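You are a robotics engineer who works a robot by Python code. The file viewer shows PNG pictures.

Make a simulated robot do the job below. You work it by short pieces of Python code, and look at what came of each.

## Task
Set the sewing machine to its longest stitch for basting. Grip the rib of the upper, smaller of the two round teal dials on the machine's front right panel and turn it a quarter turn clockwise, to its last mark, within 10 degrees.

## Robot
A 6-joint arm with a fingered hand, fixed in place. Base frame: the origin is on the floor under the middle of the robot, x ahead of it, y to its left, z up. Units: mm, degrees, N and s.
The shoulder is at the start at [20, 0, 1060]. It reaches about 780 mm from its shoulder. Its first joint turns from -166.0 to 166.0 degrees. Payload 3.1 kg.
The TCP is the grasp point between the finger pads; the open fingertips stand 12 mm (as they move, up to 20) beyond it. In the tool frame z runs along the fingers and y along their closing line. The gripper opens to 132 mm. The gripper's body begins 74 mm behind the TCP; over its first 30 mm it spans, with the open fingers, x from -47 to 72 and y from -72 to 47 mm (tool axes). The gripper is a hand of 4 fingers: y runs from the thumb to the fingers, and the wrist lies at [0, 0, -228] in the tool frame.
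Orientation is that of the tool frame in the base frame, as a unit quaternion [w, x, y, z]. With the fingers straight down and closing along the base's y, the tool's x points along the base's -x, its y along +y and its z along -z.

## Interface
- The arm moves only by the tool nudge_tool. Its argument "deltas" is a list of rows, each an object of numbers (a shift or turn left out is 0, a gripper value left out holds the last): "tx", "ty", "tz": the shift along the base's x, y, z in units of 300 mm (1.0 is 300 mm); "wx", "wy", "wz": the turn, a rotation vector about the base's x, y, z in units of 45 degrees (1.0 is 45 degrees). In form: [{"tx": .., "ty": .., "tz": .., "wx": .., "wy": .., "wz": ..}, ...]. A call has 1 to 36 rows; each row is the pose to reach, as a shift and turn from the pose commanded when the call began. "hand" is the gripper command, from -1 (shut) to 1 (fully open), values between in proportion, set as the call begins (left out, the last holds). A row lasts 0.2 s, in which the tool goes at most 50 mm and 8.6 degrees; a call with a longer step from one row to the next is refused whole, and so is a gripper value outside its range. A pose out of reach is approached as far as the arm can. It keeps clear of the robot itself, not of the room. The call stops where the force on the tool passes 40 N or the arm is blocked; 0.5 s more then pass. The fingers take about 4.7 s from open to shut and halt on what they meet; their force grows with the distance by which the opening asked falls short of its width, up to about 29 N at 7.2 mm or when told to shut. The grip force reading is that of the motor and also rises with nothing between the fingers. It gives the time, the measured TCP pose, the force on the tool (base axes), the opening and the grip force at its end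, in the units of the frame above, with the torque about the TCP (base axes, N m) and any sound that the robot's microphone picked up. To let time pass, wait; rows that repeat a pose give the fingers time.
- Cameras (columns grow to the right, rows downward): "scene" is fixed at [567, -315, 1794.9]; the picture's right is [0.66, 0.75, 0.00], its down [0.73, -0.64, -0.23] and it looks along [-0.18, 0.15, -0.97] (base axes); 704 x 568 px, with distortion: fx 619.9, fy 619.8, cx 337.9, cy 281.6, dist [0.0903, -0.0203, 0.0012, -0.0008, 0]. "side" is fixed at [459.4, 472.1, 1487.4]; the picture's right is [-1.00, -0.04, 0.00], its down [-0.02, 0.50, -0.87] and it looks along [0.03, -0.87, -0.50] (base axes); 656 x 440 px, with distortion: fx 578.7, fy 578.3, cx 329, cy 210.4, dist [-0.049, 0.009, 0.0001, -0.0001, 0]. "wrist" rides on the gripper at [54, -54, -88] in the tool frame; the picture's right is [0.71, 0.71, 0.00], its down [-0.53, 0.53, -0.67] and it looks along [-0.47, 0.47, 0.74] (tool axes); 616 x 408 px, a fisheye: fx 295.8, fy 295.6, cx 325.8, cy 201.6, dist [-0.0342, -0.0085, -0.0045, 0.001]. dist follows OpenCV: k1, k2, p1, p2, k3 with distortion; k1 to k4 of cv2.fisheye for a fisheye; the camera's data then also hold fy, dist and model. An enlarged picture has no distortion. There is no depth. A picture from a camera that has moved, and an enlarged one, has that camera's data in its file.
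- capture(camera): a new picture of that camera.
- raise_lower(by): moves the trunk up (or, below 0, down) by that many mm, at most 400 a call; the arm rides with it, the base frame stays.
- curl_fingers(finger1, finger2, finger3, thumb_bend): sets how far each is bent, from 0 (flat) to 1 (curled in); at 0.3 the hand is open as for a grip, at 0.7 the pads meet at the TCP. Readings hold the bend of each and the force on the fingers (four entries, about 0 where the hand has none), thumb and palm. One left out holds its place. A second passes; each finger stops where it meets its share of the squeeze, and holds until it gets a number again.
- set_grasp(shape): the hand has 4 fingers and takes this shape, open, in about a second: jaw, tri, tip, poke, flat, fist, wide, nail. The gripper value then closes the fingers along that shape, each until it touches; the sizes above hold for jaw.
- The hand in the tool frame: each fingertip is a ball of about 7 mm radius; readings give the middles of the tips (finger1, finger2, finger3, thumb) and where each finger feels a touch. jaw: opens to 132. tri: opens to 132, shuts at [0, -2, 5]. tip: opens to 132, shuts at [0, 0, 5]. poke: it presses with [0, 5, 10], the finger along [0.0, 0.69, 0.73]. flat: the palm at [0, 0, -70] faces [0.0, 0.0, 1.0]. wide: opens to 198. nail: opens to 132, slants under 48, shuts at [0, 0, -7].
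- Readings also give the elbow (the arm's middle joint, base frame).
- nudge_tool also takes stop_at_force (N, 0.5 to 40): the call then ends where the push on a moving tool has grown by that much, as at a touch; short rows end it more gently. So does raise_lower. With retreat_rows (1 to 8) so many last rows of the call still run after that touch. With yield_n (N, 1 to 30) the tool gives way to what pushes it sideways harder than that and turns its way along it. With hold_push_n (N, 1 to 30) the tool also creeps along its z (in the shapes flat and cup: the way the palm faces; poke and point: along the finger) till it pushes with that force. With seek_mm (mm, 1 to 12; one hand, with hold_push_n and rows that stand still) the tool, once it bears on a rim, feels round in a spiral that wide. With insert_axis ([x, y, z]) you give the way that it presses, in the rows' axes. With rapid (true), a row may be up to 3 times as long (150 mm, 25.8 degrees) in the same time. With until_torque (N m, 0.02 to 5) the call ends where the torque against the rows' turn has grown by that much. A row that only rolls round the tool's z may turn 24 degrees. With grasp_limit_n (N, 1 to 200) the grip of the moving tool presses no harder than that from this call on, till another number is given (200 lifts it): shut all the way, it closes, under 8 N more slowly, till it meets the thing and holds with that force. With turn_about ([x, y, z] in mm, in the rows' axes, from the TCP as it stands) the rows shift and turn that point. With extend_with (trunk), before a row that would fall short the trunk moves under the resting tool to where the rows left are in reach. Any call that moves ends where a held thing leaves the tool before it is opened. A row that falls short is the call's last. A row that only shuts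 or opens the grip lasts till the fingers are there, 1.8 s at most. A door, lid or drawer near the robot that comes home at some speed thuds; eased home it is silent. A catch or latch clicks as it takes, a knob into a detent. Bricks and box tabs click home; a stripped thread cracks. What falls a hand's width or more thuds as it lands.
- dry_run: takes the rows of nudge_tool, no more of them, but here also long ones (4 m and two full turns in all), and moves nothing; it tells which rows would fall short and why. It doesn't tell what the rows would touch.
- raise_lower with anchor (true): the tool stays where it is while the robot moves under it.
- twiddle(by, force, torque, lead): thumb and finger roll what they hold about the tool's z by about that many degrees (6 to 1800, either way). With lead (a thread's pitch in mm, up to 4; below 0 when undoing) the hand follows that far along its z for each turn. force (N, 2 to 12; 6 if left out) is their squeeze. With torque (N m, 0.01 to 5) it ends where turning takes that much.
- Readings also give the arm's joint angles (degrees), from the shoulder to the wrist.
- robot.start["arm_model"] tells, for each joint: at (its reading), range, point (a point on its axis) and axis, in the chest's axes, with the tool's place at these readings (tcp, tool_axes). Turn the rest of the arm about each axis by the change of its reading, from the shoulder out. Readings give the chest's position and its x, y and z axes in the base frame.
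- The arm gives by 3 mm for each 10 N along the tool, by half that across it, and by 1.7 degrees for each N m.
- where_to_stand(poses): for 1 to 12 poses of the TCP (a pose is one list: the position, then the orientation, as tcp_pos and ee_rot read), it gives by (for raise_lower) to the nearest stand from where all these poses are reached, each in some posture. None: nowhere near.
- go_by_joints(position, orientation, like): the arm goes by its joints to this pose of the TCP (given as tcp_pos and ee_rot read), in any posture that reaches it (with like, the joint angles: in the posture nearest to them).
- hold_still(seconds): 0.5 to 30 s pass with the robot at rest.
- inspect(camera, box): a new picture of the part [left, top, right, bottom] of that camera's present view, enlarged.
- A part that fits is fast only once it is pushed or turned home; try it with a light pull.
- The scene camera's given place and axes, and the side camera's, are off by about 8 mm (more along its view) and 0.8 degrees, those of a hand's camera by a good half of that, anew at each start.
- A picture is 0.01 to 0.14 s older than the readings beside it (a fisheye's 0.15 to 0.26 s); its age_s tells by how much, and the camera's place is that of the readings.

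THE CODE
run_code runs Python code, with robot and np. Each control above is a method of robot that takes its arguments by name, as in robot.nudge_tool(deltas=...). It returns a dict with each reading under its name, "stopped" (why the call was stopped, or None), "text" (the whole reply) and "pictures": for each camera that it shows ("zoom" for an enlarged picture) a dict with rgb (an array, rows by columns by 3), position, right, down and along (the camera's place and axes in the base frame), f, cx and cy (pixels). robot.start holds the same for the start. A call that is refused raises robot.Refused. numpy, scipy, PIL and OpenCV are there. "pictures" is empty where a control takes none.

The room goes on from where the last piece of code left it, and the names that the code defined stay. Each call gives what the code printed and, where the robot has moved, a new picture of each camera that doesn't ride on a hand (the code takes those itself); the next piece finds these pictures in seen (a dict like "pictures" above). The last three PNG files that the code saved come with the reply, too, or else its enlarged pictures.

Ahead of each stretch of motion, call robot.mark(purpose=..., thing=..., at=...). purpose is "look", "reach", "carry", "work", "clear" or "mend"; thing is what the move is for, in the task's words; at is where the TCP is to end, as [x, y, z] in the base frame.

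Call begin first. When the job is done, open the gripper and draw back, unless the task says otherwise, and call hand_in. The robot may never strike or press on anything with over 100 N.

Request:
begin()

```text
The code runs in /workdir/runs/start0.
t: 0.0
tcp_pos: [384.8, 69.5, 1130.4]
ee_rot: [0.0, 0.0, 1.0, -0.001]
contact_force: [0.3, 0.3, -0.9]
moment: [-0.01, 0.03, 0.02]
width: 131.8
grasp_force: 0.0
shape: jaw
bend: [0.3, 0.3, 0.3, 0.3]
finger forces: [0.0, 0.0, 0.0, 0.0, 0.0, 0.0]
fingertips: [[72.7, 0.6, 5.6], [0.0, 71.1, 4.6], [-71.4, -0.5, 5.5], [0.0, -73.2, 5.6]]
joint angles: [-10.6, 14.5, 0.0, 73.5, 0.0, 92.0, -79.4]
elbow: [118.6, 17.6, 1313.9]
trunk travel left (down, up): [-184.0, 202.0]
chest position: [0.0, 1.6, 1058.9]
chest axes: [[1.0, 0.0, -0.001], [0.0, 1.0, -0.0009], [0.001, 0.0009, 1.0]]
at 0 s; pictures: scene, side
```

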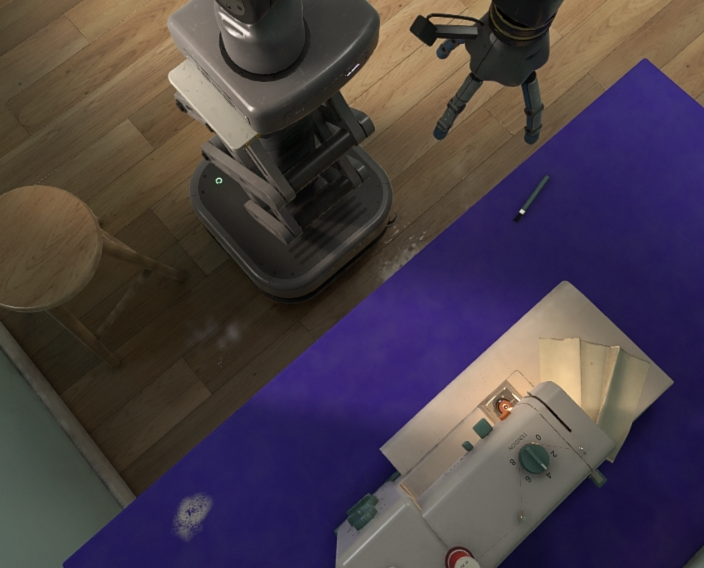

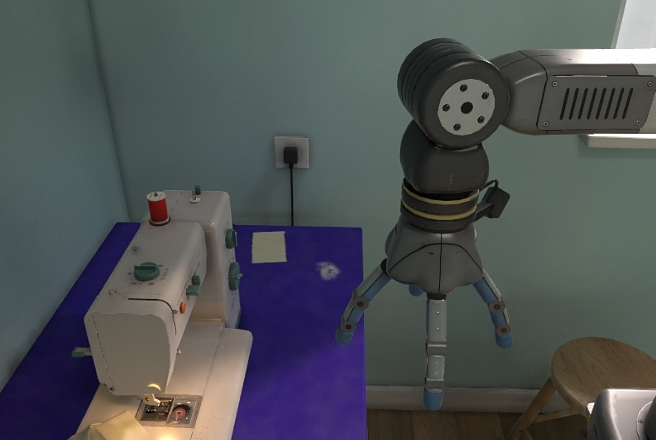

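```python
import json
print({k:v for k,v in robot.start.items() if k not in('pictures',)})
from PIL import Image
def save(p,name,scale=1):
    im=Image.fromarray(p['rgb'])
    if scale!=1: im=im.resize((int(im.width*scale),int(im.height*scale)),Image.LANCZOS)
    im.save(name)
def meta(p): return {k:v for k,v in p.items() if k!='rgb'}
a=robot.inspect(camera='side',box=[195,210,275,310]); za=a['pictures']['zoom']; save(za,'a.png'); print(meta(za),za['rgb'].shape)
b=robot.inspect(camera='scene',box=[325,465,425,555]); zb=b['pictures']['zoom']; save(zb,'b.png'); print(meta(zb),zb['rgb'].shape)
c=robot.capture(camera='wrist'); zc=c['pictures']['wrist']; save(zc,'c.png',2); print(meta(zc))
```

```text
{'stopped': None, 'text': 't: 0.0\ntcp_pos: [384.8, 69.5, 1130.4]\nee_rot: [0.0, 0.0, 1.0, -0.001]\ncontact_force: [0.3, 0.3, -0.9]\nmoment: [-0.01, 0.03, 0.02]\nwidth: 131.8\ngrasp_force: 0.0\nshape: jaw\nbend: [0.3, 0.3, 0.3, 0.3]\nfinger forces: [0.0, 0.0, 0.0, 0.0, 0.0, 0.0]\nfingertips: [[72.7, 0.6, 5.6], [0.0, 71.1, 4.6], [-71.4, -0.5, 5.5], [0.0, -73.2, 5.6]]\njoint angles: [-10.6, 14.5, 0.0, 73.5, 0.0, 92.0, -79.4]\nelbow: [118.6, 17.6, 1313.9]\ntrunk travel left (down, up): [-184.0, 202.0]\nchest position: [0.0, 1.6, 1058.9]\nchest axes: [[1.0, 0.0, -0.001], [0.0, 1.0, -0.0009], [0.001, 0.0009, 1.0]]', 't': 0.0, 'tcp_pos': [384.8, 69.5, 1130.4], 'ee_rot': [0.0, 0.0, 1.0, -0.001], 'contact_force': [0.3, 0.3, -0.9], 'moment': [-0.01, 0.03, 0.02], 'width': 131.8, 'grasp_force': 0.0, 'shape': 'jaw', 'bend': [0.3, 0.3, 0.3, 0.3], 'finger forces': [0.0, 0.0, 0.0, 0.0, 0.0, 0.0], 'fingertips': [[72.7, 0.6, 5.6], [0.0, 71.1, 4.6], [-71.4, -0.5, 5.5], [0.0, -73.2, 5.6]], 'joint angles': [-10.6, 14.5, 0.0, 73.5, 0.0, 92.0, -79.4], 'elbow': [118.6, 17.6, 1313.9], 'trunk travel left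 (down, up)': [-184.0, 202.0], 'chest position': [0.0, 1.6, 1058.9], 'chest axes': [[1.0, 0.0, -0.001], [0.0, 1.0, -0.0009], [0.001, 0.0009, 1.0]], 'arm_model': {'at': [-10.64, 14.49, 0.0, 73.47, 0.0, 92.04, -79.36], 'range': [[-164.0, 164.0], [-84.0, 118.0], [0.0, 0.0], [2.0, 147.0], [-164.0, 164.0], [-115.0, 115.0], [-172.0, 172.0]], 'point': [[19.1, -0.8, -150.4], [19.0, -0.9, 0.7], [39.2, 2.8, 80.5], [118.3, 17.5, 258.4], [202.0, 33.2, 295.1], [382.6, 67.1, 301.9], [382.6, 67.2, 231.9]], 'axis': [[0.001, 0.0009, -1.0], [-0.1846, 0.9828, 0.0007], [0.0, 0.0, 0.0], [-0.1846, 0.9828, 0.0007], [0.9822, 0.1844, 0.0367], [-0.1846, 0.9828, 0.0006], [0.0009, 0.0008, -1.0]], 'slides': [False, False, False, False, False, False, False], 'tcp': [382.8, 67.3, 74.0], 'tool_axes': [[-1.0, 0.0, -0.0009], [0.0, 1.0, 0.0008], [0.0009, 0.0008, -1.0]]}}
{'position': array([ 459.4,  472.1, 1487.4]), 'right': array([-0.9994, -0.0358,  0.    ]), 'down': array([-0.0178,  0.496 , -0.8681]), 'along': array([ 0.031 , -0.8676, -0.4963]), 'f': 2554.9, 'cx': 744.1, 'cy': 1.8, 'age_s': 0.118} (444, 656, 3)
{'position': array([ 567. , -315. , 1794.9]), 'right': array([0.6587, 0.7524, 0.    ]), 'down': array([ 0.7315, -0.6403, -0.2343]), 'along': array([-0.1763,  0.1543, -0.9722]), 'f': 4052.6, 'cx': 111.4, 'cy': -1186.8, 'age_s': 0.11} (570, 704, 3)
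{'position': array([ 331.1,   15.8, 1218.9]), 'right': array([-7.068e-01,  7.074e-01, -1.000e-04]), 'down': array([0.5271, 0.5266, 0.667 ]), 'along': array([ 0.4718,  0.4714, -0.745 ]), 'f': 295.8, 'cx': 325.8, 'cy': 201.6, 'fy': 295.6, 'dist': array([-0.0342, -0.0085, -0.0045,  0.001 ]), 'model': 'fisheye', 'age_s': 0.189}
at 0 s; pictures: a.png, b.png, c.png
```

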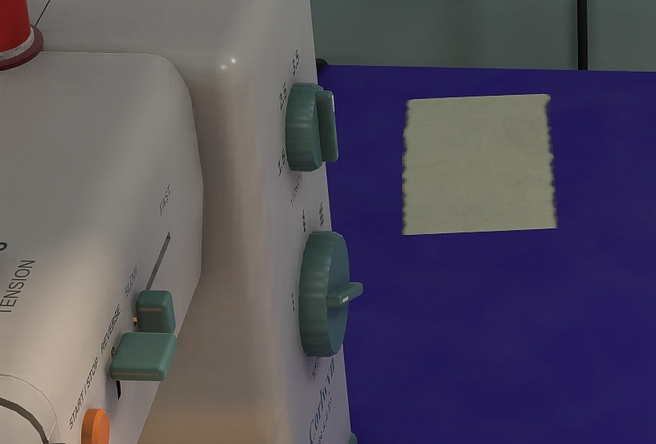

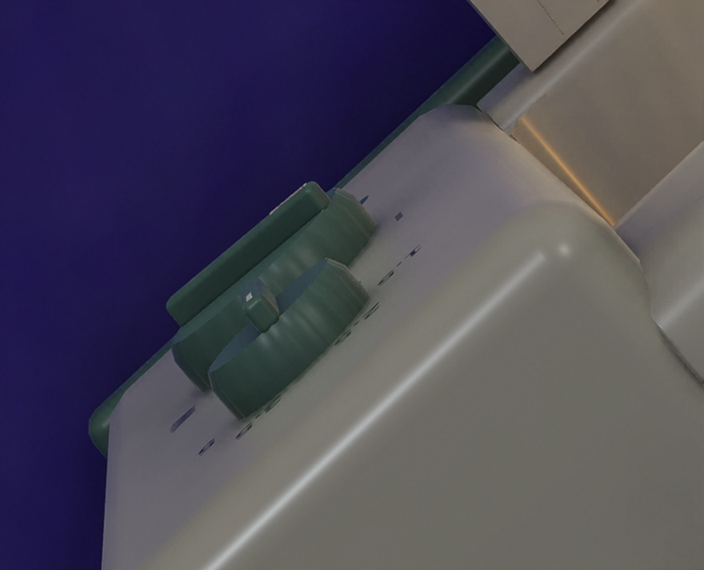

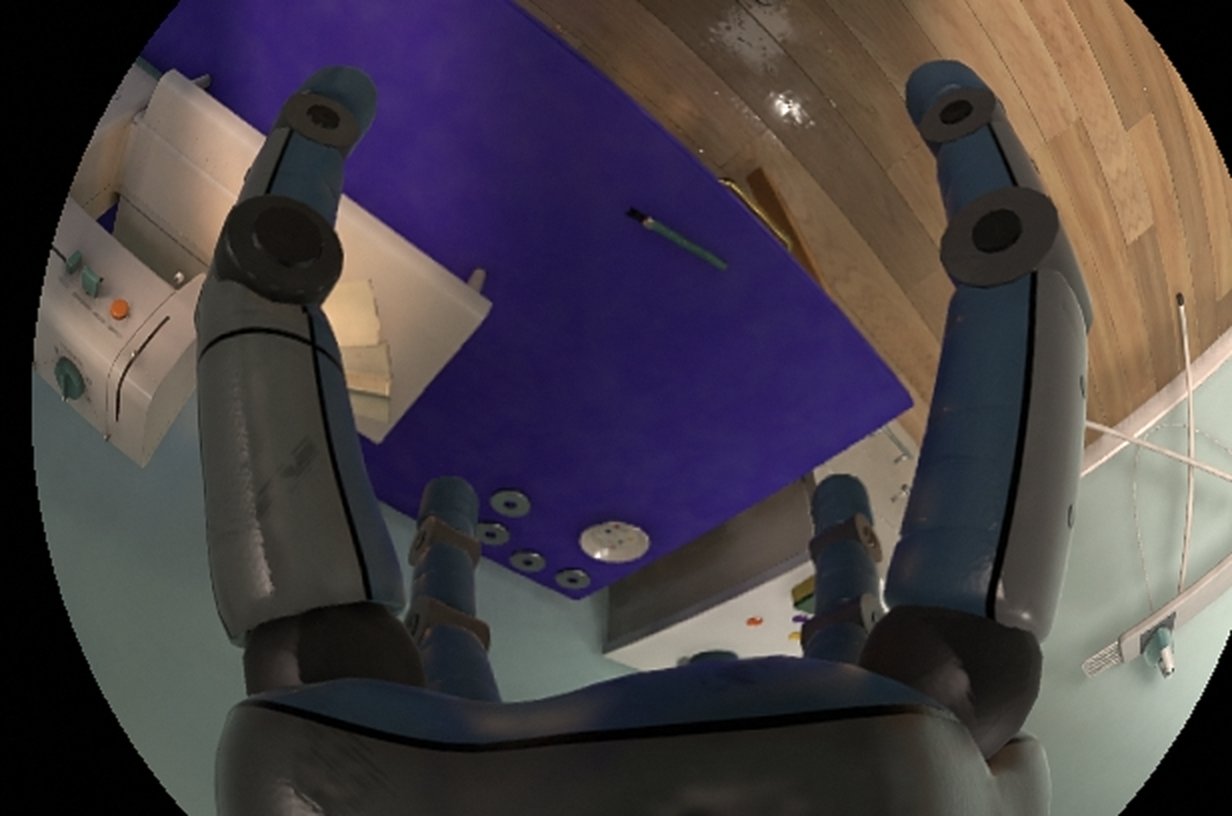

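```python
a=robot.inspect(camera='side',box=[175,195,285,270]); za=a['pictures']['zoom']; save(za,'a.png',2); print(meta(za),za['rgb'].shape)
b=robot.inspect(camera='scene',box=[320,470,420,550]); zb=b['pictures']['zoom']; save(zb,'b.png',2); print(meta(zb),zb['rgb'].shape)
sc=robot.capture(camera='scene')['pictures']['scene']; sd=robot.capture(camera='side')['pictures']['side']
print(meta(sc),meta(sd))
save(sd,'c.png',2)
```

```text
{'position': array([ 459.4,  472.1, 1487.4]), 'right': array([-0.9994, -0.0358,  0.    ]), 'down': array([-0.0178,  0.496 , -0.8681]), 'along': array([ 0.031 , -0.8676, -0.4963]), 'f': 3410.4, 'cx': 913.2, 'cy': 91.1, 'age_s': 0.118} (444, 656, 3)
{'position': array([ 567. , -315. , 1794.9]), 'right': array([0.6587, 0.7524, 0.    ]), 'down': array([ 0.7315, -0.6403, -0.2343]), 'along': array([-0.1763,  0.1543, -0.9722]), 'f': 4405.4, 'cx': 126.0, 'cy': -1315.3, 'age_s': 0.11} (570, 704, 3)
{'position': array([ 567. , -315. , 1794.9]), 'right': array([0.6587, 0.7524, 0.    ]), 'down': array([ 0.7315, -0.6403, -0.2343]), 'along': array([-0.1763,  0.1543, -0.9722]), 'f': 619.9, 'cx': 337.9, 'cy': 281.6, 'fy': 619.8, 'dist': array([ 0.0903, -0.0203,  0.0012, -0.0008,  0.    ]), 'model': 'radial', 'age_s': 0.11} {'position': array([ 459.4,  472.1, 1487.4]), 'right': array([-0.9994, -0.0358,  0.    ]), 'down': array([-0.0178,  0.496 , -0.8681]), 'along': array([ 0.031 , -0.8676, -0.4963]), 'f': 578.7, 'cx': 329.0, 'cy': 210.4, 'fy': 578.3, 'dist': array([-0.049 ,  0.009 ,  0.0001, -0.0001,  0.    ]), 'model': 'radial', 'age_s': 0.118}
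at 0 s; pictures: a.png, b.png, c.png
```

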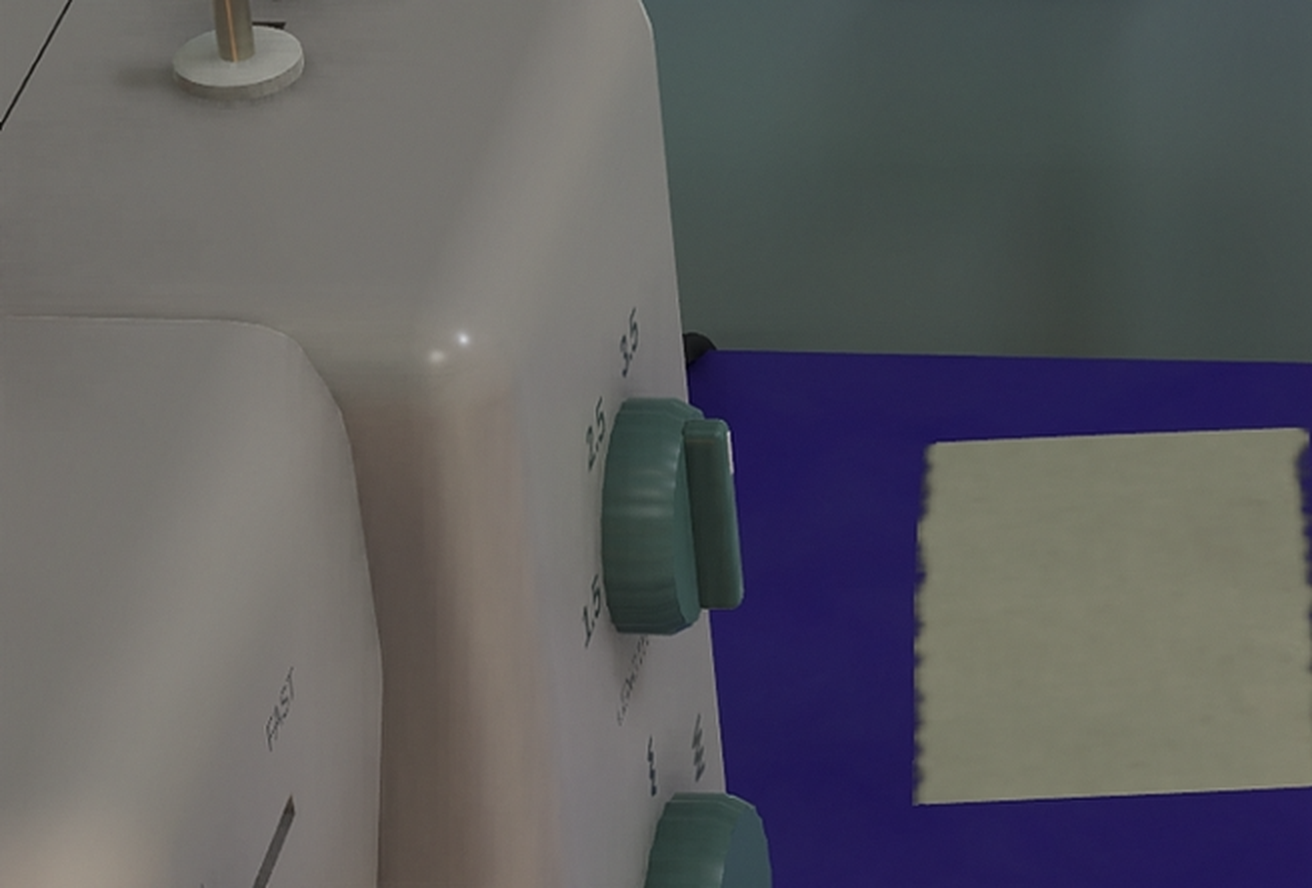

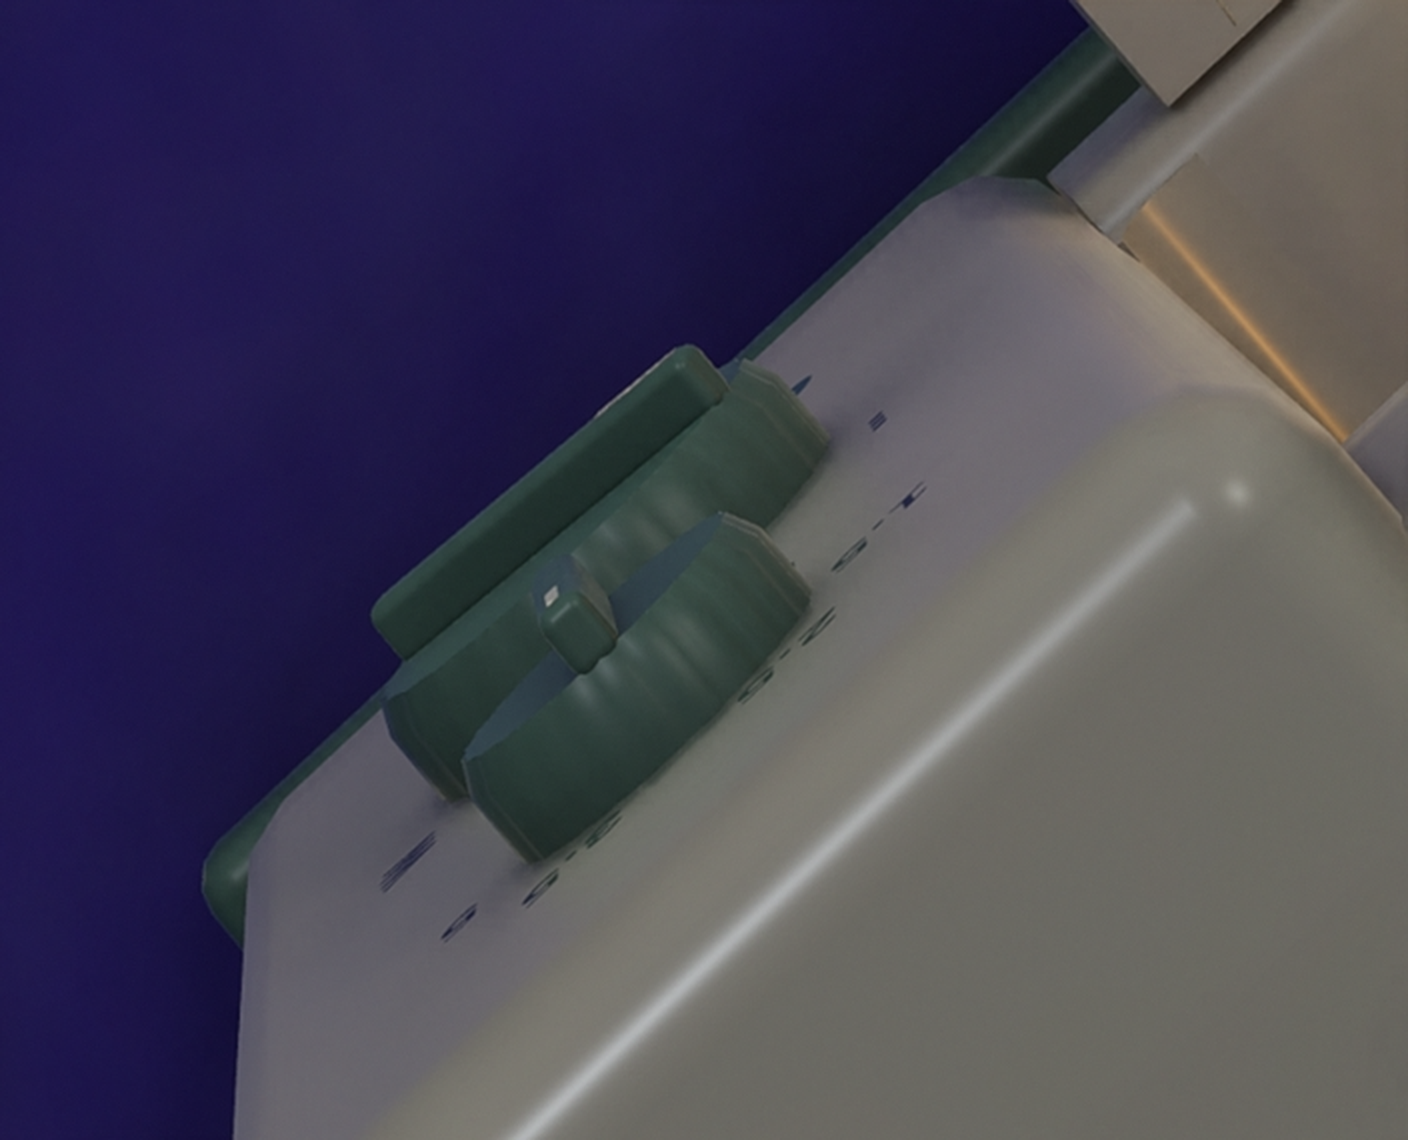

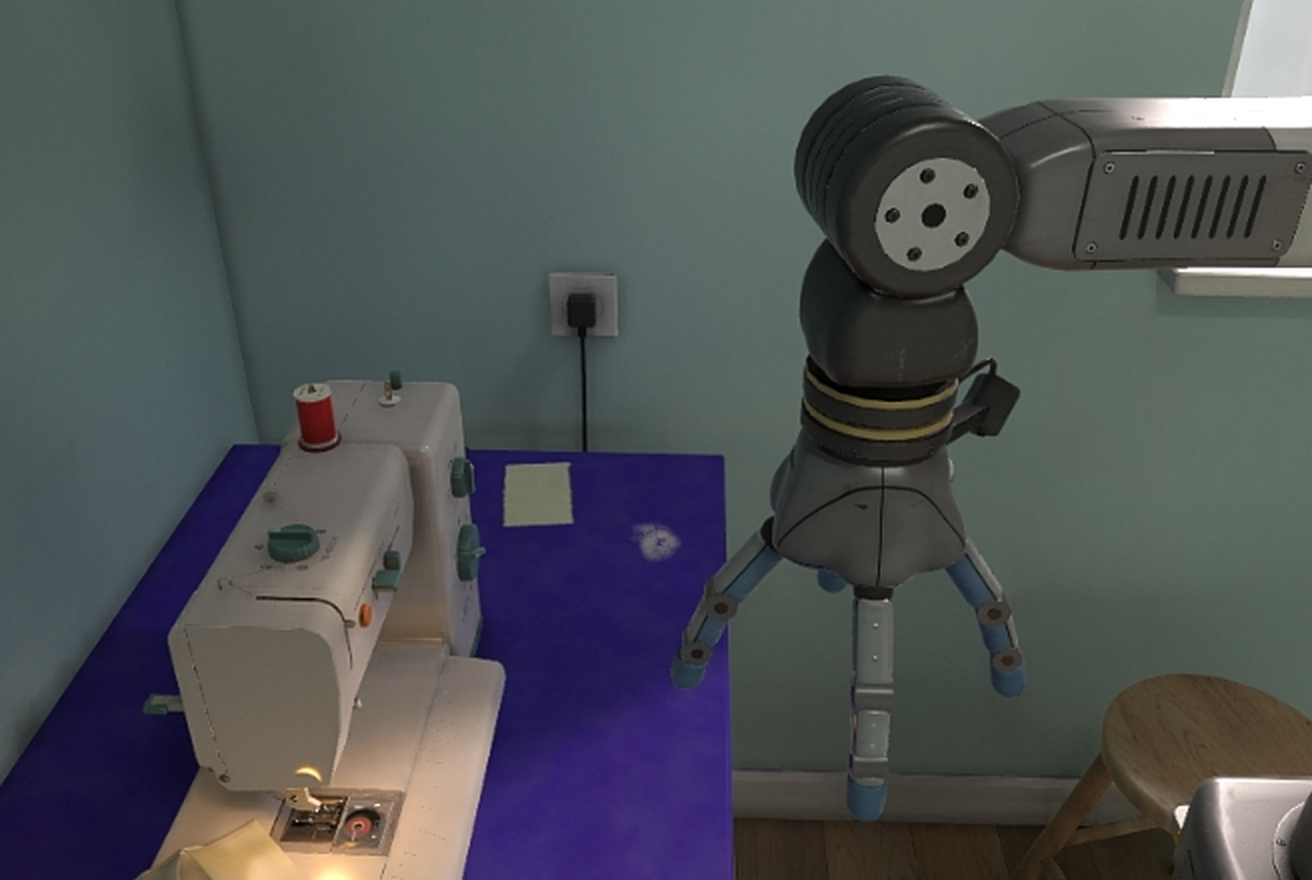

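```python
import cv2
from scipy.spatial.transform import Rotation as Rot
def ray(p,u,v):
    if 'dist' in p:
        K=np.array([[p['f'],0,p['cx']],[0,p['fy'],p['cy']],[0,0,1.]])
        pt=np.array([[[u,v]]],float)
        if p['model']=='fisheye': x,y=cv2.fisheye.undistortPoints(pt,K,np.array(p['dist']))[0,0]
        else: x,y=cv2.undistortPoints(pt,K,np.array(p['dist']))[0,0]
    else: x,y=(u-p['cx'])/p['f'],(v-p['cy'])/p['f']
    d=x*np.array(p['right'])+y*np.array(p['down'])+np.array(p['along'])
    return np.array(p['position'],float),d/np.linalg.norm(d)
def proj(p,X):
    d=np.array(X,float)-p['position']; c=np.array([d@p['right'],d@p['down'],d@p['along']])
    if 'dist' in p:
        K=np.array([[p['f'],0,p['cx']],[0,p['fy'],p['cy']],[0,0,1.]])
        if p['model']=='fisheye': return cv2.fisheye.projectPoints(c.reshape(1,1,3),np.zeros(3),np.zeros(3),K,np.array(p['dist']))[0].ravel()
        return cv2.projectPoints(c.reshape(1,3),np.zeros(3),np.zeros(3),K,np.array(p['dist']))[0].ravel()
    return np.array([p['cx']+p['f']*c[0]/c[2],p['cy']+p['f']*c[1]/c[2]])
def tri(*rs):
    A=np.zeros((3,3));b=np.zeros(3)
    for o,d in rs:
        M=np.eye(3)-np.outer(d,d);A+=M;b+=M@o
    X=np.linalg.solve(A,b)
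    return X,[round(float(np.linalg.norm(np.cross(X-o,d))),1) for o,d in rs]
def onz(r,z): o,d=r; return o+d*(z-o[2])/d[2]
np.set_printoptions(precision=1,suppress=True)
print('white mark',tri(ray(za,731/2,452/2),ray(zb,551/2,596/2)))
print('rib top outer',tri(ray(za,724/2,425/2),ray(zb,560/2,615/2)))
print('rib top base',tri(ray(za,686/2,425/2),ray(zb,603/2,657/2)))
print('2.5',tri(ray(za,596/2,440/2),ray(zb,786/2,655/2)))
print('3.5',tri(ray(za,629/2,348/2),ray(zb,571/2,858/2)))
print('1.5',tri(ray(za,592/2,615/2),ray(zb,878/2,526/2)))
print('tension dial',tri(ray(sd,146,268),ray(sc,535,459)))
print('ext table corner',tri(ray(sd,251,331),ray(sc,381,449)))
tcp=np.array(robot.start['tcp_pos']); q=robot.start['ee_rot']; R0=Rot.from_quat([q[1],q[2],q[3],q[0]])
for t in robot.start['fingertips']:
    X=tcp+R0.apply(t); print(X,proj(sd,X),proj(sc,X))
a2=robot.inspect(camera='side',box=[320,270,530,420])['pictures']['zoom']; 
b2=robot.inspect(camera='scene',box=[410,20,570,160])['pictures']['zoom'];
for p,n in((a2,'a.png'),(b2,'b.png')):
    im=cv2.resize(p['rgb'],None,fx=2,fy=2)
    for t in robot.start['fingertips']:
        X=tcp+R0.apply(t); u=proj(p,X)*2; r=7*p['f']/np.linalg.norm(X-p['position'])*2
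        cv2.circle(im,(int(u[0]),int(u[1])),int(r),(255,0,0),1)
    Image.fromarray(im).save(n)
save(sc,'c.png',2)
```

```text
white mark (array([ 652.1, -358.6,  964. ]), [4.4, 4.4])
rib top outer (array([ 653.1, -358.9,  968.4]), [4.7, 4.7])
rib top base (array([ 658.3, -358.3,  968.7]), [4.5, 4.5])
2.5 (array([ 668.4, -345.8,  973.7]), [4.4, 4.4])
3.5 (array([ 668.4, -371.2,  973.7]), [4.4, 4.4])
1.5 (array([ 668.4, -333. ,  952.4]), [4.4, 4.4])
tension dial (array([ 736.6, -161.7, 1029.6]), [4.4, 4.4])
ext table corner (array([ 625. , -282.7,  813. ]), [4.0, 4.0])
[ 312.1   70.1 1124.8] [506.2 339.7] [439.   52.5]
[ 384.8  140.6 1125.7] [435.9 396.9] [524.3  57.3]
[ 456.2   69.  1124.9] [348.2 335.5] [523.2 135.8]
[ 384.8   -3.7 1124.9] [418.6 288.6] [435.3 131.9]
at 0 s; pictures: a.png, b.png, c.png
```

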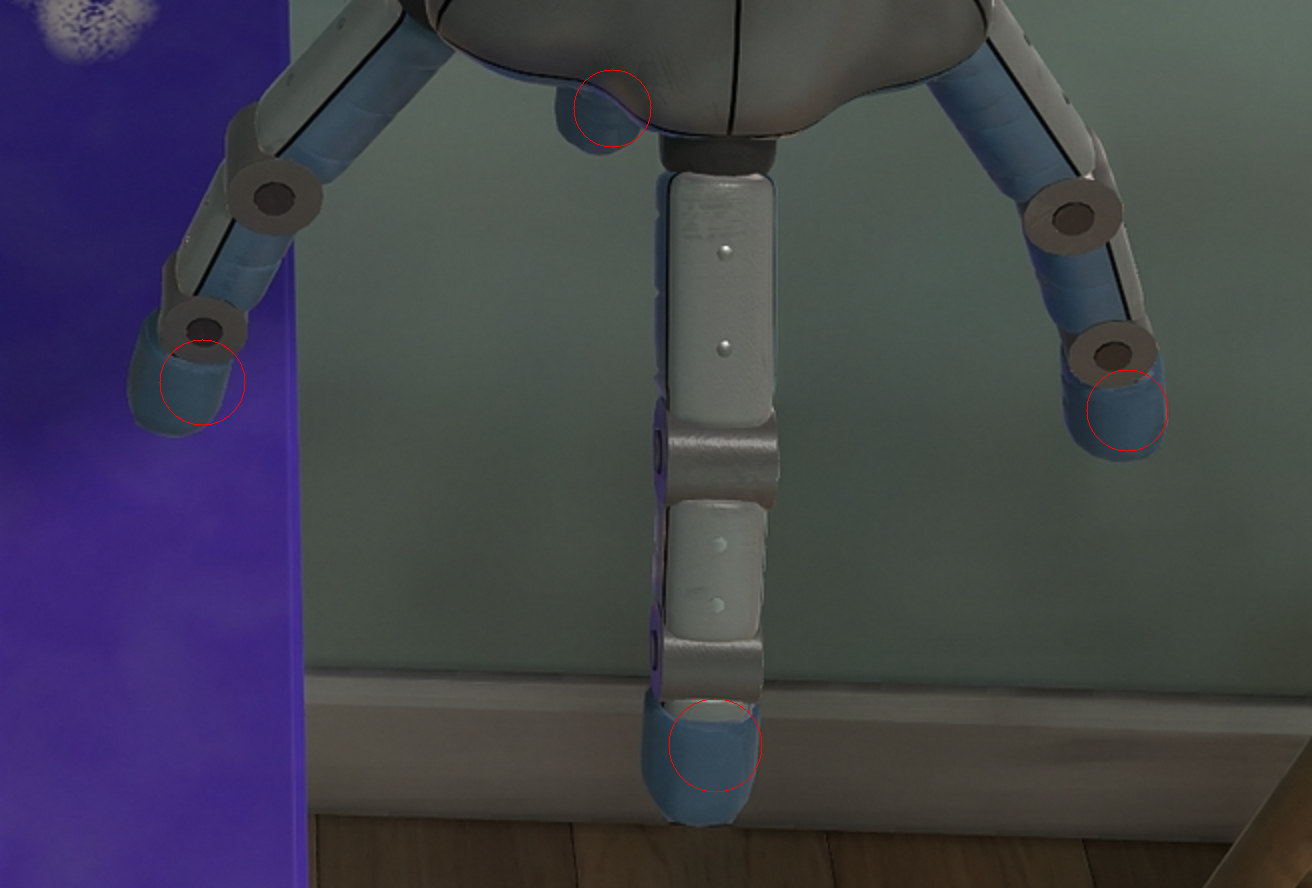

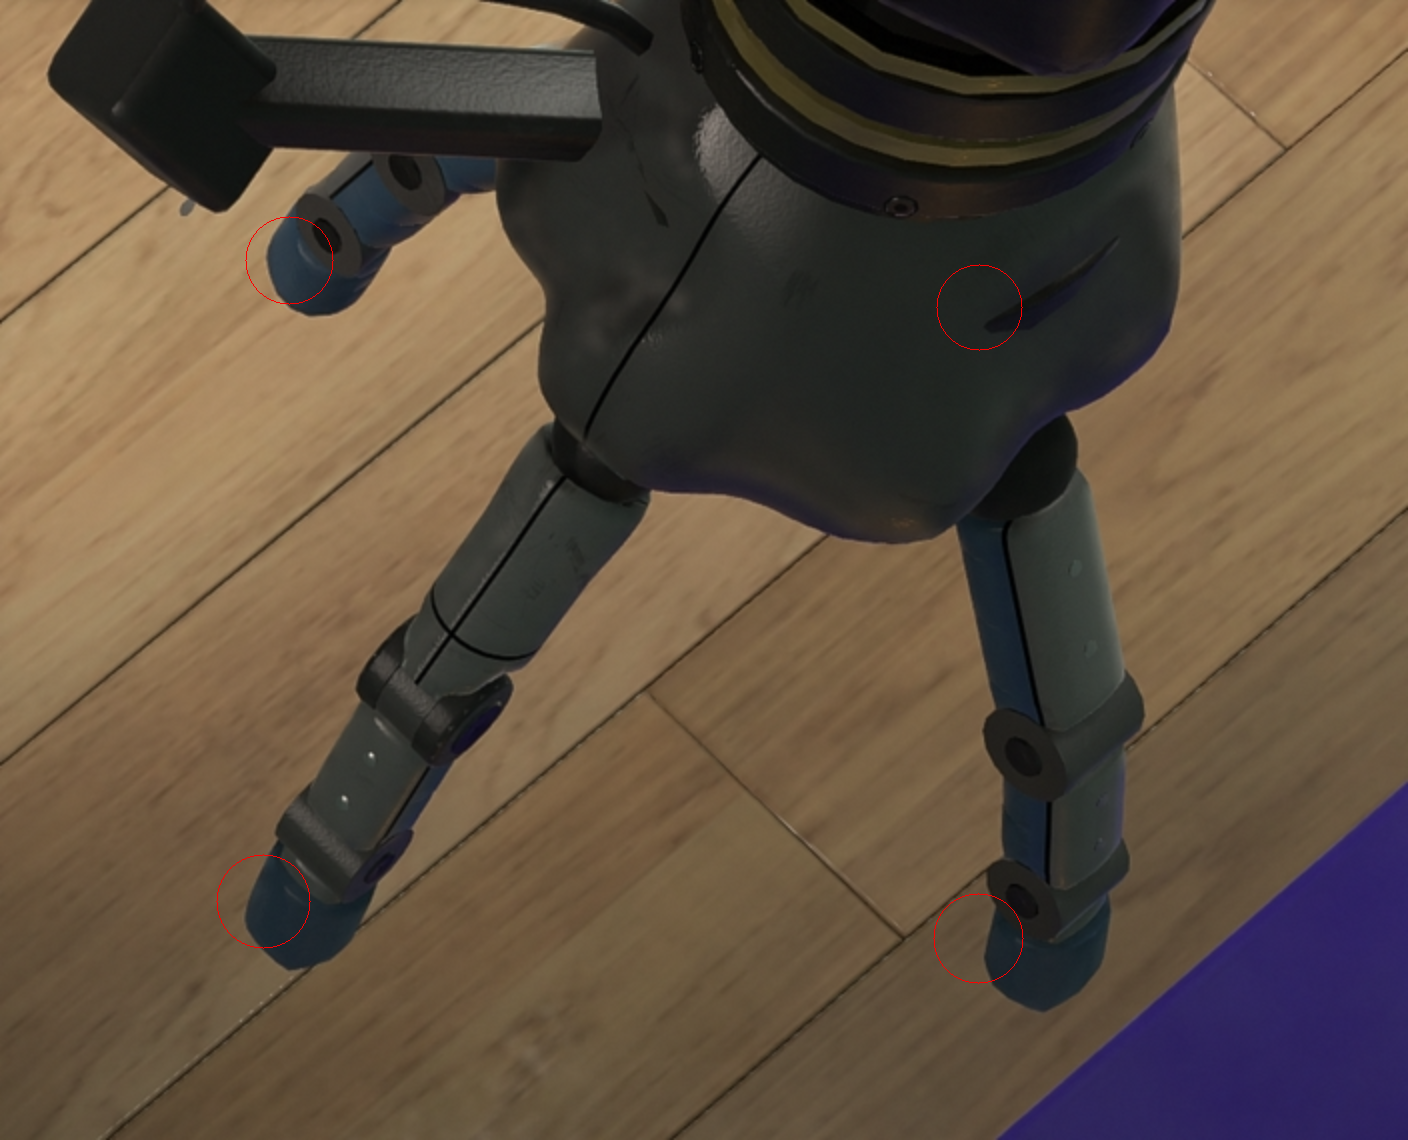

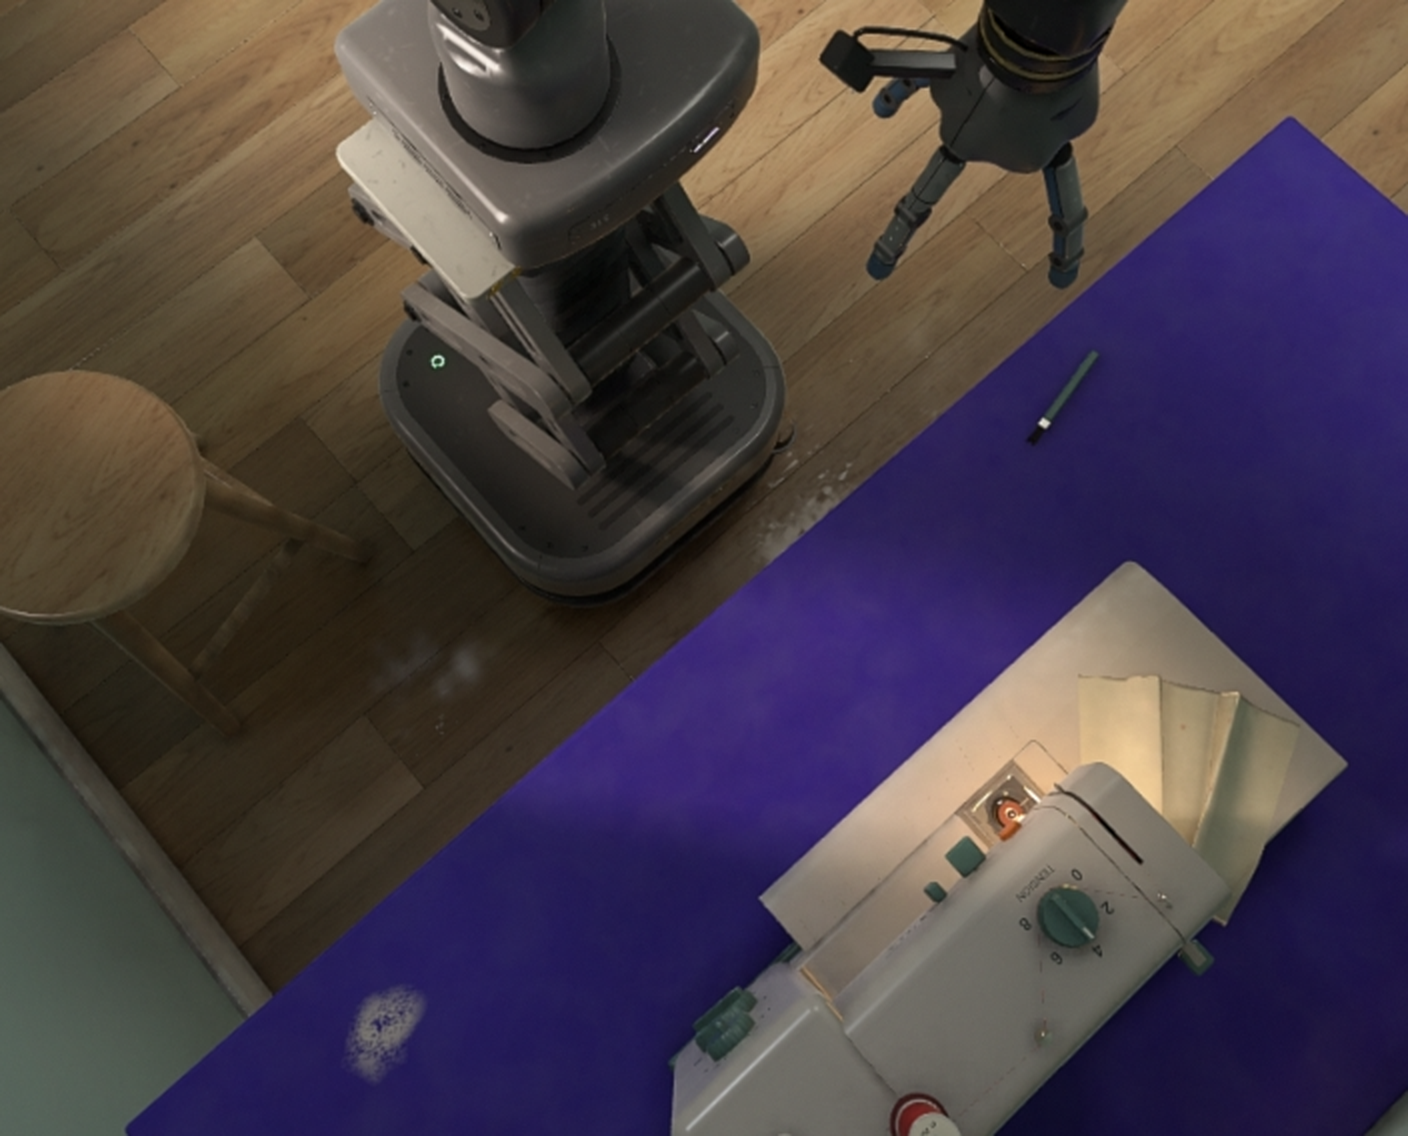

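```python
p1=onz(ray(sc,381,449),813);p2=onz(ray(sc,562,282),813);p3=onz(ray(sc,673.5,382),813)
print(p1,p2,p3,np.degrees(np.arctan2(-(p2-p1)[0],(p2-p1)[1])))
T,e=tri(ray(sd,361.5,228),ray(sc,63,565));print('table corner',T,e)
t2=onz(ray(sc,645,58),T[2]);t1=onz(ray(sc,63,565),T[2]);print(t1,t2,np.degrees(np.arctan2(-(t2-t1)[0],(t2-t1)[1])))
s1=onz(ray(sd,252.5,336),813);s2=onz(ray(sd,232,439),813);print(s1,s2,np.degrees(np.arctan2(-(s2-s1)[0],(s2-s1)[1])))
s1=onz(ray(sd,361.5,228),T[2]);s2=onz(ray(sd,367.5,439),T[2]);print(s1,s2,np.degrees(np.arctan2(-(s2-s1)[0],(s2-s1)[1])))
am=robot.start['arm_model']; chest=np.array(robot.start['chest position'])
def fk(qd):
    P=np.array(am['tcp'],float); Rm=np.array(am['tool_axes'],float).T
    for i in range(6,-1,-1):
        ax=np.array(am['axis'][i],float)
        if np.linalg.norm(ax)<.5: continue
        r=Rot.from_rotvec(ax/np.linalg.norm(ax)*np.radians(qd[i]-am['at'][i])).as_matrix()
        P=r@(P-am['point'][i])+am['point'][i]; Rm=r@Rm
    return P+chest,Rot.from_matrix(Rm)
from scipy.optimize import least_squares
def ik(P,R,q0):
    def f(x):
        p,r=fk(x); return np.r_[p-P,300*(r*R.inv()).as_rotvec(),x[2]]
    return least_squares(f,q0).x
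def rows_to(P0,R0_,P1,R1,n,ease=True):
    rv=(R1*R0_.inv()).as_rotvec(); out=[]
    for k in range(1,n+1):
        s=k/n
        if ease: s=s*s*(3-2*s)
        d=(np.array(P1)-P0)*s/300; w=np.degrees(rv*s)/45
        out.append(dict(tx=d[0],ty=d[1],tz=d[2],wx=w[0],wy=w[1],wz=w[2]))
    return [{k:float(v) for k,v in r.items()} for r in out]
RA=Rot.from_matrix(np.array([[0,0,-1],[0,1,0],[1,0,0]]).T)
PA=np.array([595,-360,952.])
for RR in (RA,Rot.from_rotvec([np.pi*0.999,0,0])*RA,Rot.from_rotvec([-np.pi*0.999,0,0])*RA):
    qd=np.array(am['at']); rv=(RR*R0.inv()).as_rotvec()
    for s in np.linspace(0,1,11):
        qd=ik(tcp+(PA-tcp)*s,Rot.from_rotvec(rv*s)*R0,qd); print(round(s,1),qd)
    for a in (0,45,90):
        qd=ik([645,-360,952],Rot.from_rotvec([np.radians(a),0,0])*RR,qd); print('roll',a,qd)
print(robot.dry_run(deltas=rows_to(tcp,R0,PA,RA,18))['text'])
```

```text
[ 628.9 -282.1  813. ] [627.3 112.4 813. ] [846.3 123.7 813. ] 0.23128791088286113
table corner [ 427.7 -762.1  731.4] [5.4, 5.4]
[ 433.1 -761.4  731.4] [428.7 571.9 731.4] 0.18899523596786946
[ 616.5 -270.6  813. ] [613.8 -59.2 813. ] 0.7240155271119668
[ 422.3 -763.8  731.4] [ 420.7 -131.6  731.4] 0.14156909710254847
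0.0 [-10.8  15.   -0.   73.3  -0.1  91.8 -79.2]
0.1 [ -4.3   9.9   0.   84.5  -0.8  76.7 -85.5]
0.2 [  2.8   6.9   0.   93.8   0.8  61.4 -93.1]
0.3 [  10.3    6.2    0.   101.3    6.3   46.  -103.7]
0.4 [  18.     8.3    0.   106.6   19.8   32.  -121.7]
0.5 [  25.1   13.4    0.   109.1   49.8   23.  -155.8]
0.6 [  31.5   21.3    0.   108.3   88.1   24.9 -197.7]
0.7 [  36.8   31.5   -0.   103.6  109.1   34.3 -221.5]
0.8 [  40.9   43.5    0.    94.4  117.6   44.6 -231.4]
0.9 [  43.9   57.2    0.    79.8  121.1   53.1 -233.8]
1.0 [  46.    74.3    0.    56.1  122.    58.  -229.8]
roll 0 [  42.2   90.4    0.    22.   112.8   46.7 -211.6]
roll 45 [  42.2   90.4    0.    22.1  112.8   46.7 -166.6]
roll 90 [  42.2   90.4    0.    22.1  112.8   46.8 -121.7]
0.0 [-10.8  15.   -0.   73.3  -0.1  91.8 -79.2]
0.1 [  3.5  16.6   0.   76.   12.5  86.9 -81.3]
0.2 [ 16.   20.9  -0.   76.9  25.2  84.2 -83.2]
0.3 [ 26.4  27.3   0.   76.2  37.3  83.2 -83.6]
0.4 [ 34.5  34.8   0.   74.4  48.9  82.7 -82.2]
0.5 [ 40.6  42.8  -0.   72.1  60.4  82.1 -79. ]
0.6 [ 44.9  50.4   0.   69.6  71.9  80.5 -74.5]
0.7 [ 47.5  57.5   0.   67.2  83.8  77.6 -69.2]
0.8 [ 48.4  63.7  -0.   64.7  96.2  73.3 -63.3]
0.9 [ 47.8  69.1  -0.   61.5 109.1  67.  -57. ]
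1.0 [ 46.   74.3  -0.   56.1 122.   58.  -50. ]
roll 0 [ 42.2  90.4  -0.   22.  112.7  46.7 -31.7]
roll 45 [ 42.2  90.5   0.   21.9 112.7  46.7  13.3]
roll 90 [ 42.2  90.5   0.   21.9 112.7  46.7  58.3]
0.0 [-10.8  15.   -0.   73.3  -0.1  91.8 -79.2]
0.1 [-11.3  18.2   0.   73.8 -12.8  89.2 -91.1]
0.2 [ -11.4   19.1    0.    79.7  -25.7   81.5 -100.5]
0.3 [ -10.5   18.9   -0.    89.1  -39.7   70.2 -105.8]
0.4 [  -7.7   19.     0.    99.7  -57.7   57.6 -105.3]
0.5 [ -2.4  20.9  -0.  109.5 -84.   47.  -96.2]
0.6 [   5.9   25.8    0.   115.7 -120.1   44.   -79.2]
0.7 [  17.    34.     0.   115.6 -155.7   49.7  -66.4]
0.8 [  28.8   44.6   -0.   107.2 -184.9   56.4  -62.9]
0.9 [  38.9   57.    -0.    89.2 -211.2   58.6  -60.5]
1.0 [  46.    74.3   -0.    56.1 -238.    58.   -49.6]
roll 0 [  42.2   90.4    0.    22.  -247.3   46.7  -31.4]
roll 45 [  42.2   90.5    0.    21.9 -247.3   46.7   13.7]
roll 90 [  42.2   90.5    0.    21.9 -247.3   46.7   58.7]
would fall short: row 10, 11, 12, 13, 14, 15, 16, 17, 18 (row 10: joint 6 at its end (1 is at the shoulder); short by 20.0 mm and 4.0 degrees; another posture of the arm reaches the last pose; with extend_with the robot looks for a place from which the rows are in reach)
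fingertips at the last pose, as now bent (base frame): [[599.0, -361.0, 882.0], [599.0, -289.0, 954.0], [599.0, -361.0, 1026.0], [599.0, -434.0, 954.0]]
at 0 s; pictures: scene, side
```

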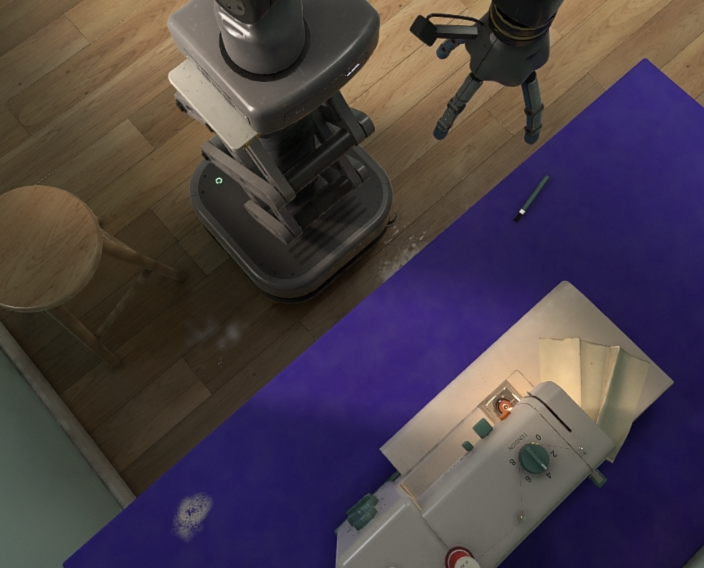

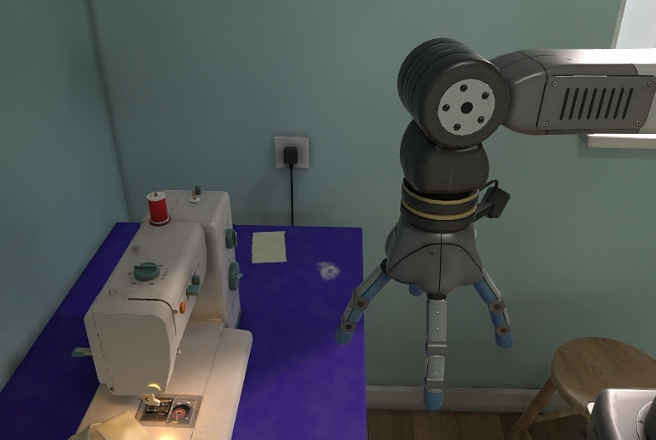

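```python
RB=Rot.from_rotvec([np.pi,0,0])*RA
def quat(R): x,y,z,w=R.as_quat(); return [float(w),float(x),float(y),float(z)]
def RX(a): return Rot.from_rotvec([np.radians(a),0,0])
print(robot.where_to_stand(poses=[[608,-362,953]+quat(RB),[650,-362,953]+quat(RB),[650,-362,953]+quat(RX(90)*RB)])['text'])
c0=chest.copy()
for dz in (0,-60,-100,-110):
    chest=c0+[0,0,dz]
    print(dz,[ik([x,-362,953],RB,[42,80,0,40,110,47,-30]) for x in (640,650)])
chest=c0+[0,0,-100]
RBp=RX(179.7)*RA
qd=np.array(am['at']); rv=(RBp*R0.inv()).as_rotvec(); P0=tcp+[0,0,-100]; print(np.degrees(rv))
for s in np.linspace(0,1,11):
    qd=ik(P0+(np.array([608,-362,953])-P0)*s,Rot.from_rotvec(rv*s)*R0,qd); print(round(s,1),qd)
```

```text
by: None
0 [array([ 42.7,  87.6,   0. ,  27.6, 114.7,  48.3, -34.7]), array([ 41.9,  94.1,   0. ,  14.1, 109.2,  44.7, -26.2])]
-60 [array([ 42.7,  76. ,   0. ,  38.3, 114. ,  47.9, -33.7]), array([ 42. ,  80.3,   0. ,  29.4, 110.5,  45.6, -28.2])]
-100 [array([ 42.7,  70.7,  -0. ,  40.2, 111.2,  46.6, -29.5]), array([ 42. ,  74.7,  -0. ,  32.2, 107.9,  44.6, -24.5])]
-110 [array([ 42.7,  69.7,  -0. ,  40.3, 110.2,  46.3, -28.1]), array([ 42. ,  73.6,  -0. ,  32.3, 106.9,  44.3, -23.1])]
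[ 127.2   -0.5 -127.2]
0.0 [-10.8  15.   -0.   73.3  -0.1  91.8 -79.2]
0.1 [  3.5  17.1  -0.   73.1  12.5  89.1 -80.8]
0.2 [ 16.   21.7   0.   71.5  25.   88.4 -81.2]
0.3 [ 26.2  27.8   0.   69.   37.   88.4 -79.5]
0.4 [ 34.2  34.6   0.   66.3  48.5  88.1 -75.7]
0.5 [ 40.2  41.2   0.   63.9  59.6  86.5 -70.4]
0.6 [ 44.3  47.2   0.   62.3  70.7  83.4 -64.4]
0.7 [ 46.8  52.1  -0.   61.7  81.8  78.4 -58.2]
0.8 [ 47.6  56.    0.   61.4  93.2  71.7 -52. ]
0.9 [ 47.   59.3   0.   60.4 104.8  63.1 -45.7]
1.0 [ 45.1  62.7  -0.   56.6 115.9  52.  -38.6]
at 0 s; pictures: scene, side
```

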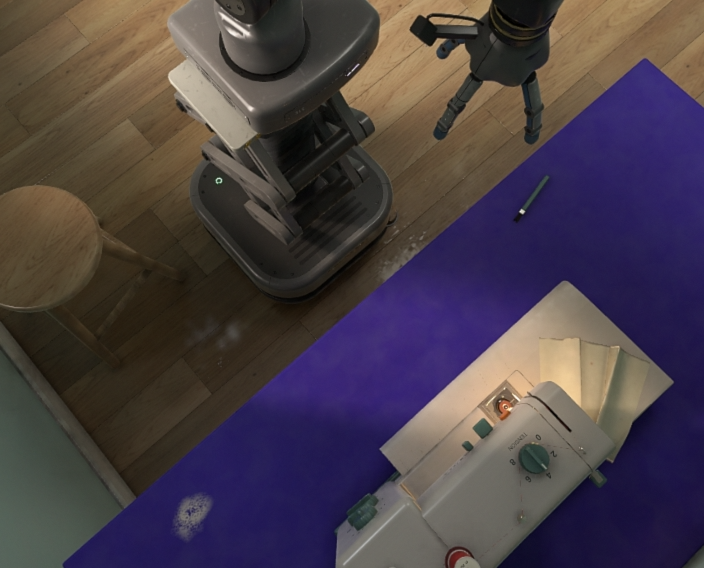

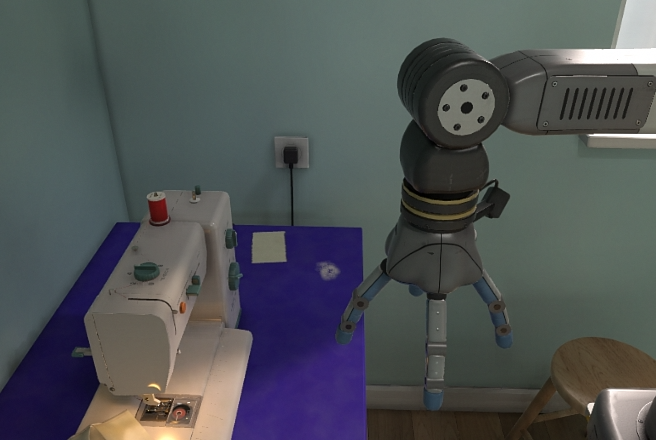

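```python
for x in (608,620,630,635,640,645,650):
    print(x,robot.where_to_stand(poses=[[x,-362,953]+quat(RB),[x,-362,953]+quat(RX(90)*RB)])['text'])
for x,z in ((630,953),(640,953),(650,953),(640,1058),(645,1058),(650,1058),(655,1058),(660,1058)):
    print(x,z,robot.dry_run(deltas=rows_to(tcp,R0,[x,-362,z],RBp,24,False))['text'])
```

```text
608 by: -100.0
620 by: -100.0
630 by: None
635 by: None
640 by: None
645 by: None
650 by: None
630 953 every row is in reach
fingertips at the last pose, as now bent (base frame): [[634.0, -363.0, 1027.0], [634.0, -435.0, 955.0], [634.0, -364.0, 883.0], [634.0, -290.0, 955.0]]
640 953 every row is in reach
fingertips at the last pose, as now bent (base frame): [[644.0, -363.0, 1027.0], [644.0, -435.0, 955.0], [644.0, -364.0, 883.0], [644.0, -290.0, 955.0]]
650 953 every row is in reach
fingertips at the last pose, as now bent (base frame): [[654.0, -363.0, 1027.0], [654.0, -435.0, 955.0], [654.0, -364.0, 883.0], [654.0, -290.0, 955.0]]
640 1058 every row is in reach
fingertips at the last pose, as now bent (base frame): [[644.0, -363.0, 1132.0], [644.0, -435.0, 1060.0], [644.0, -364.0, 988.0], [644.0, -290.0, 1060.0]]
645 1058 every row is in reach
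fingertips at the last pose, as now bent (base frame): [[649.0, -363.0, 1132.0], [649.0, -435.0, 1060.0], [649.0, -364.0, 988.0], [649.0, -290.0, 1060.0]]
650 1058 every row is in reach
fingertips at the last pose, as now bent (base frame): [[654.0, -363.0, 1132.0], [654.0, -435.0, 1060.0], [654.0, -364.0, 988.0], [654.0, -290.0, 1060.0]]
655 1058 every row is in reach
fingertips at the last pose, as now bent (base frame): [[659.0, -363.0, 1132.0], [659.0, -435.0, 1060.0], [659.0, -364.0, 988.0], [659.0, -290.0, 1060.0]]
660 1058 every row is in reach
fingertips at the last pose, as now bent (base frame): [[664.0, -363.0, 1132.0], [664.0, -435.0, 1060.0], [664.0, -364.0, 988.0], [664.0, -290.0, 1060.0]]
at 0 s; pictures: scene, side
```

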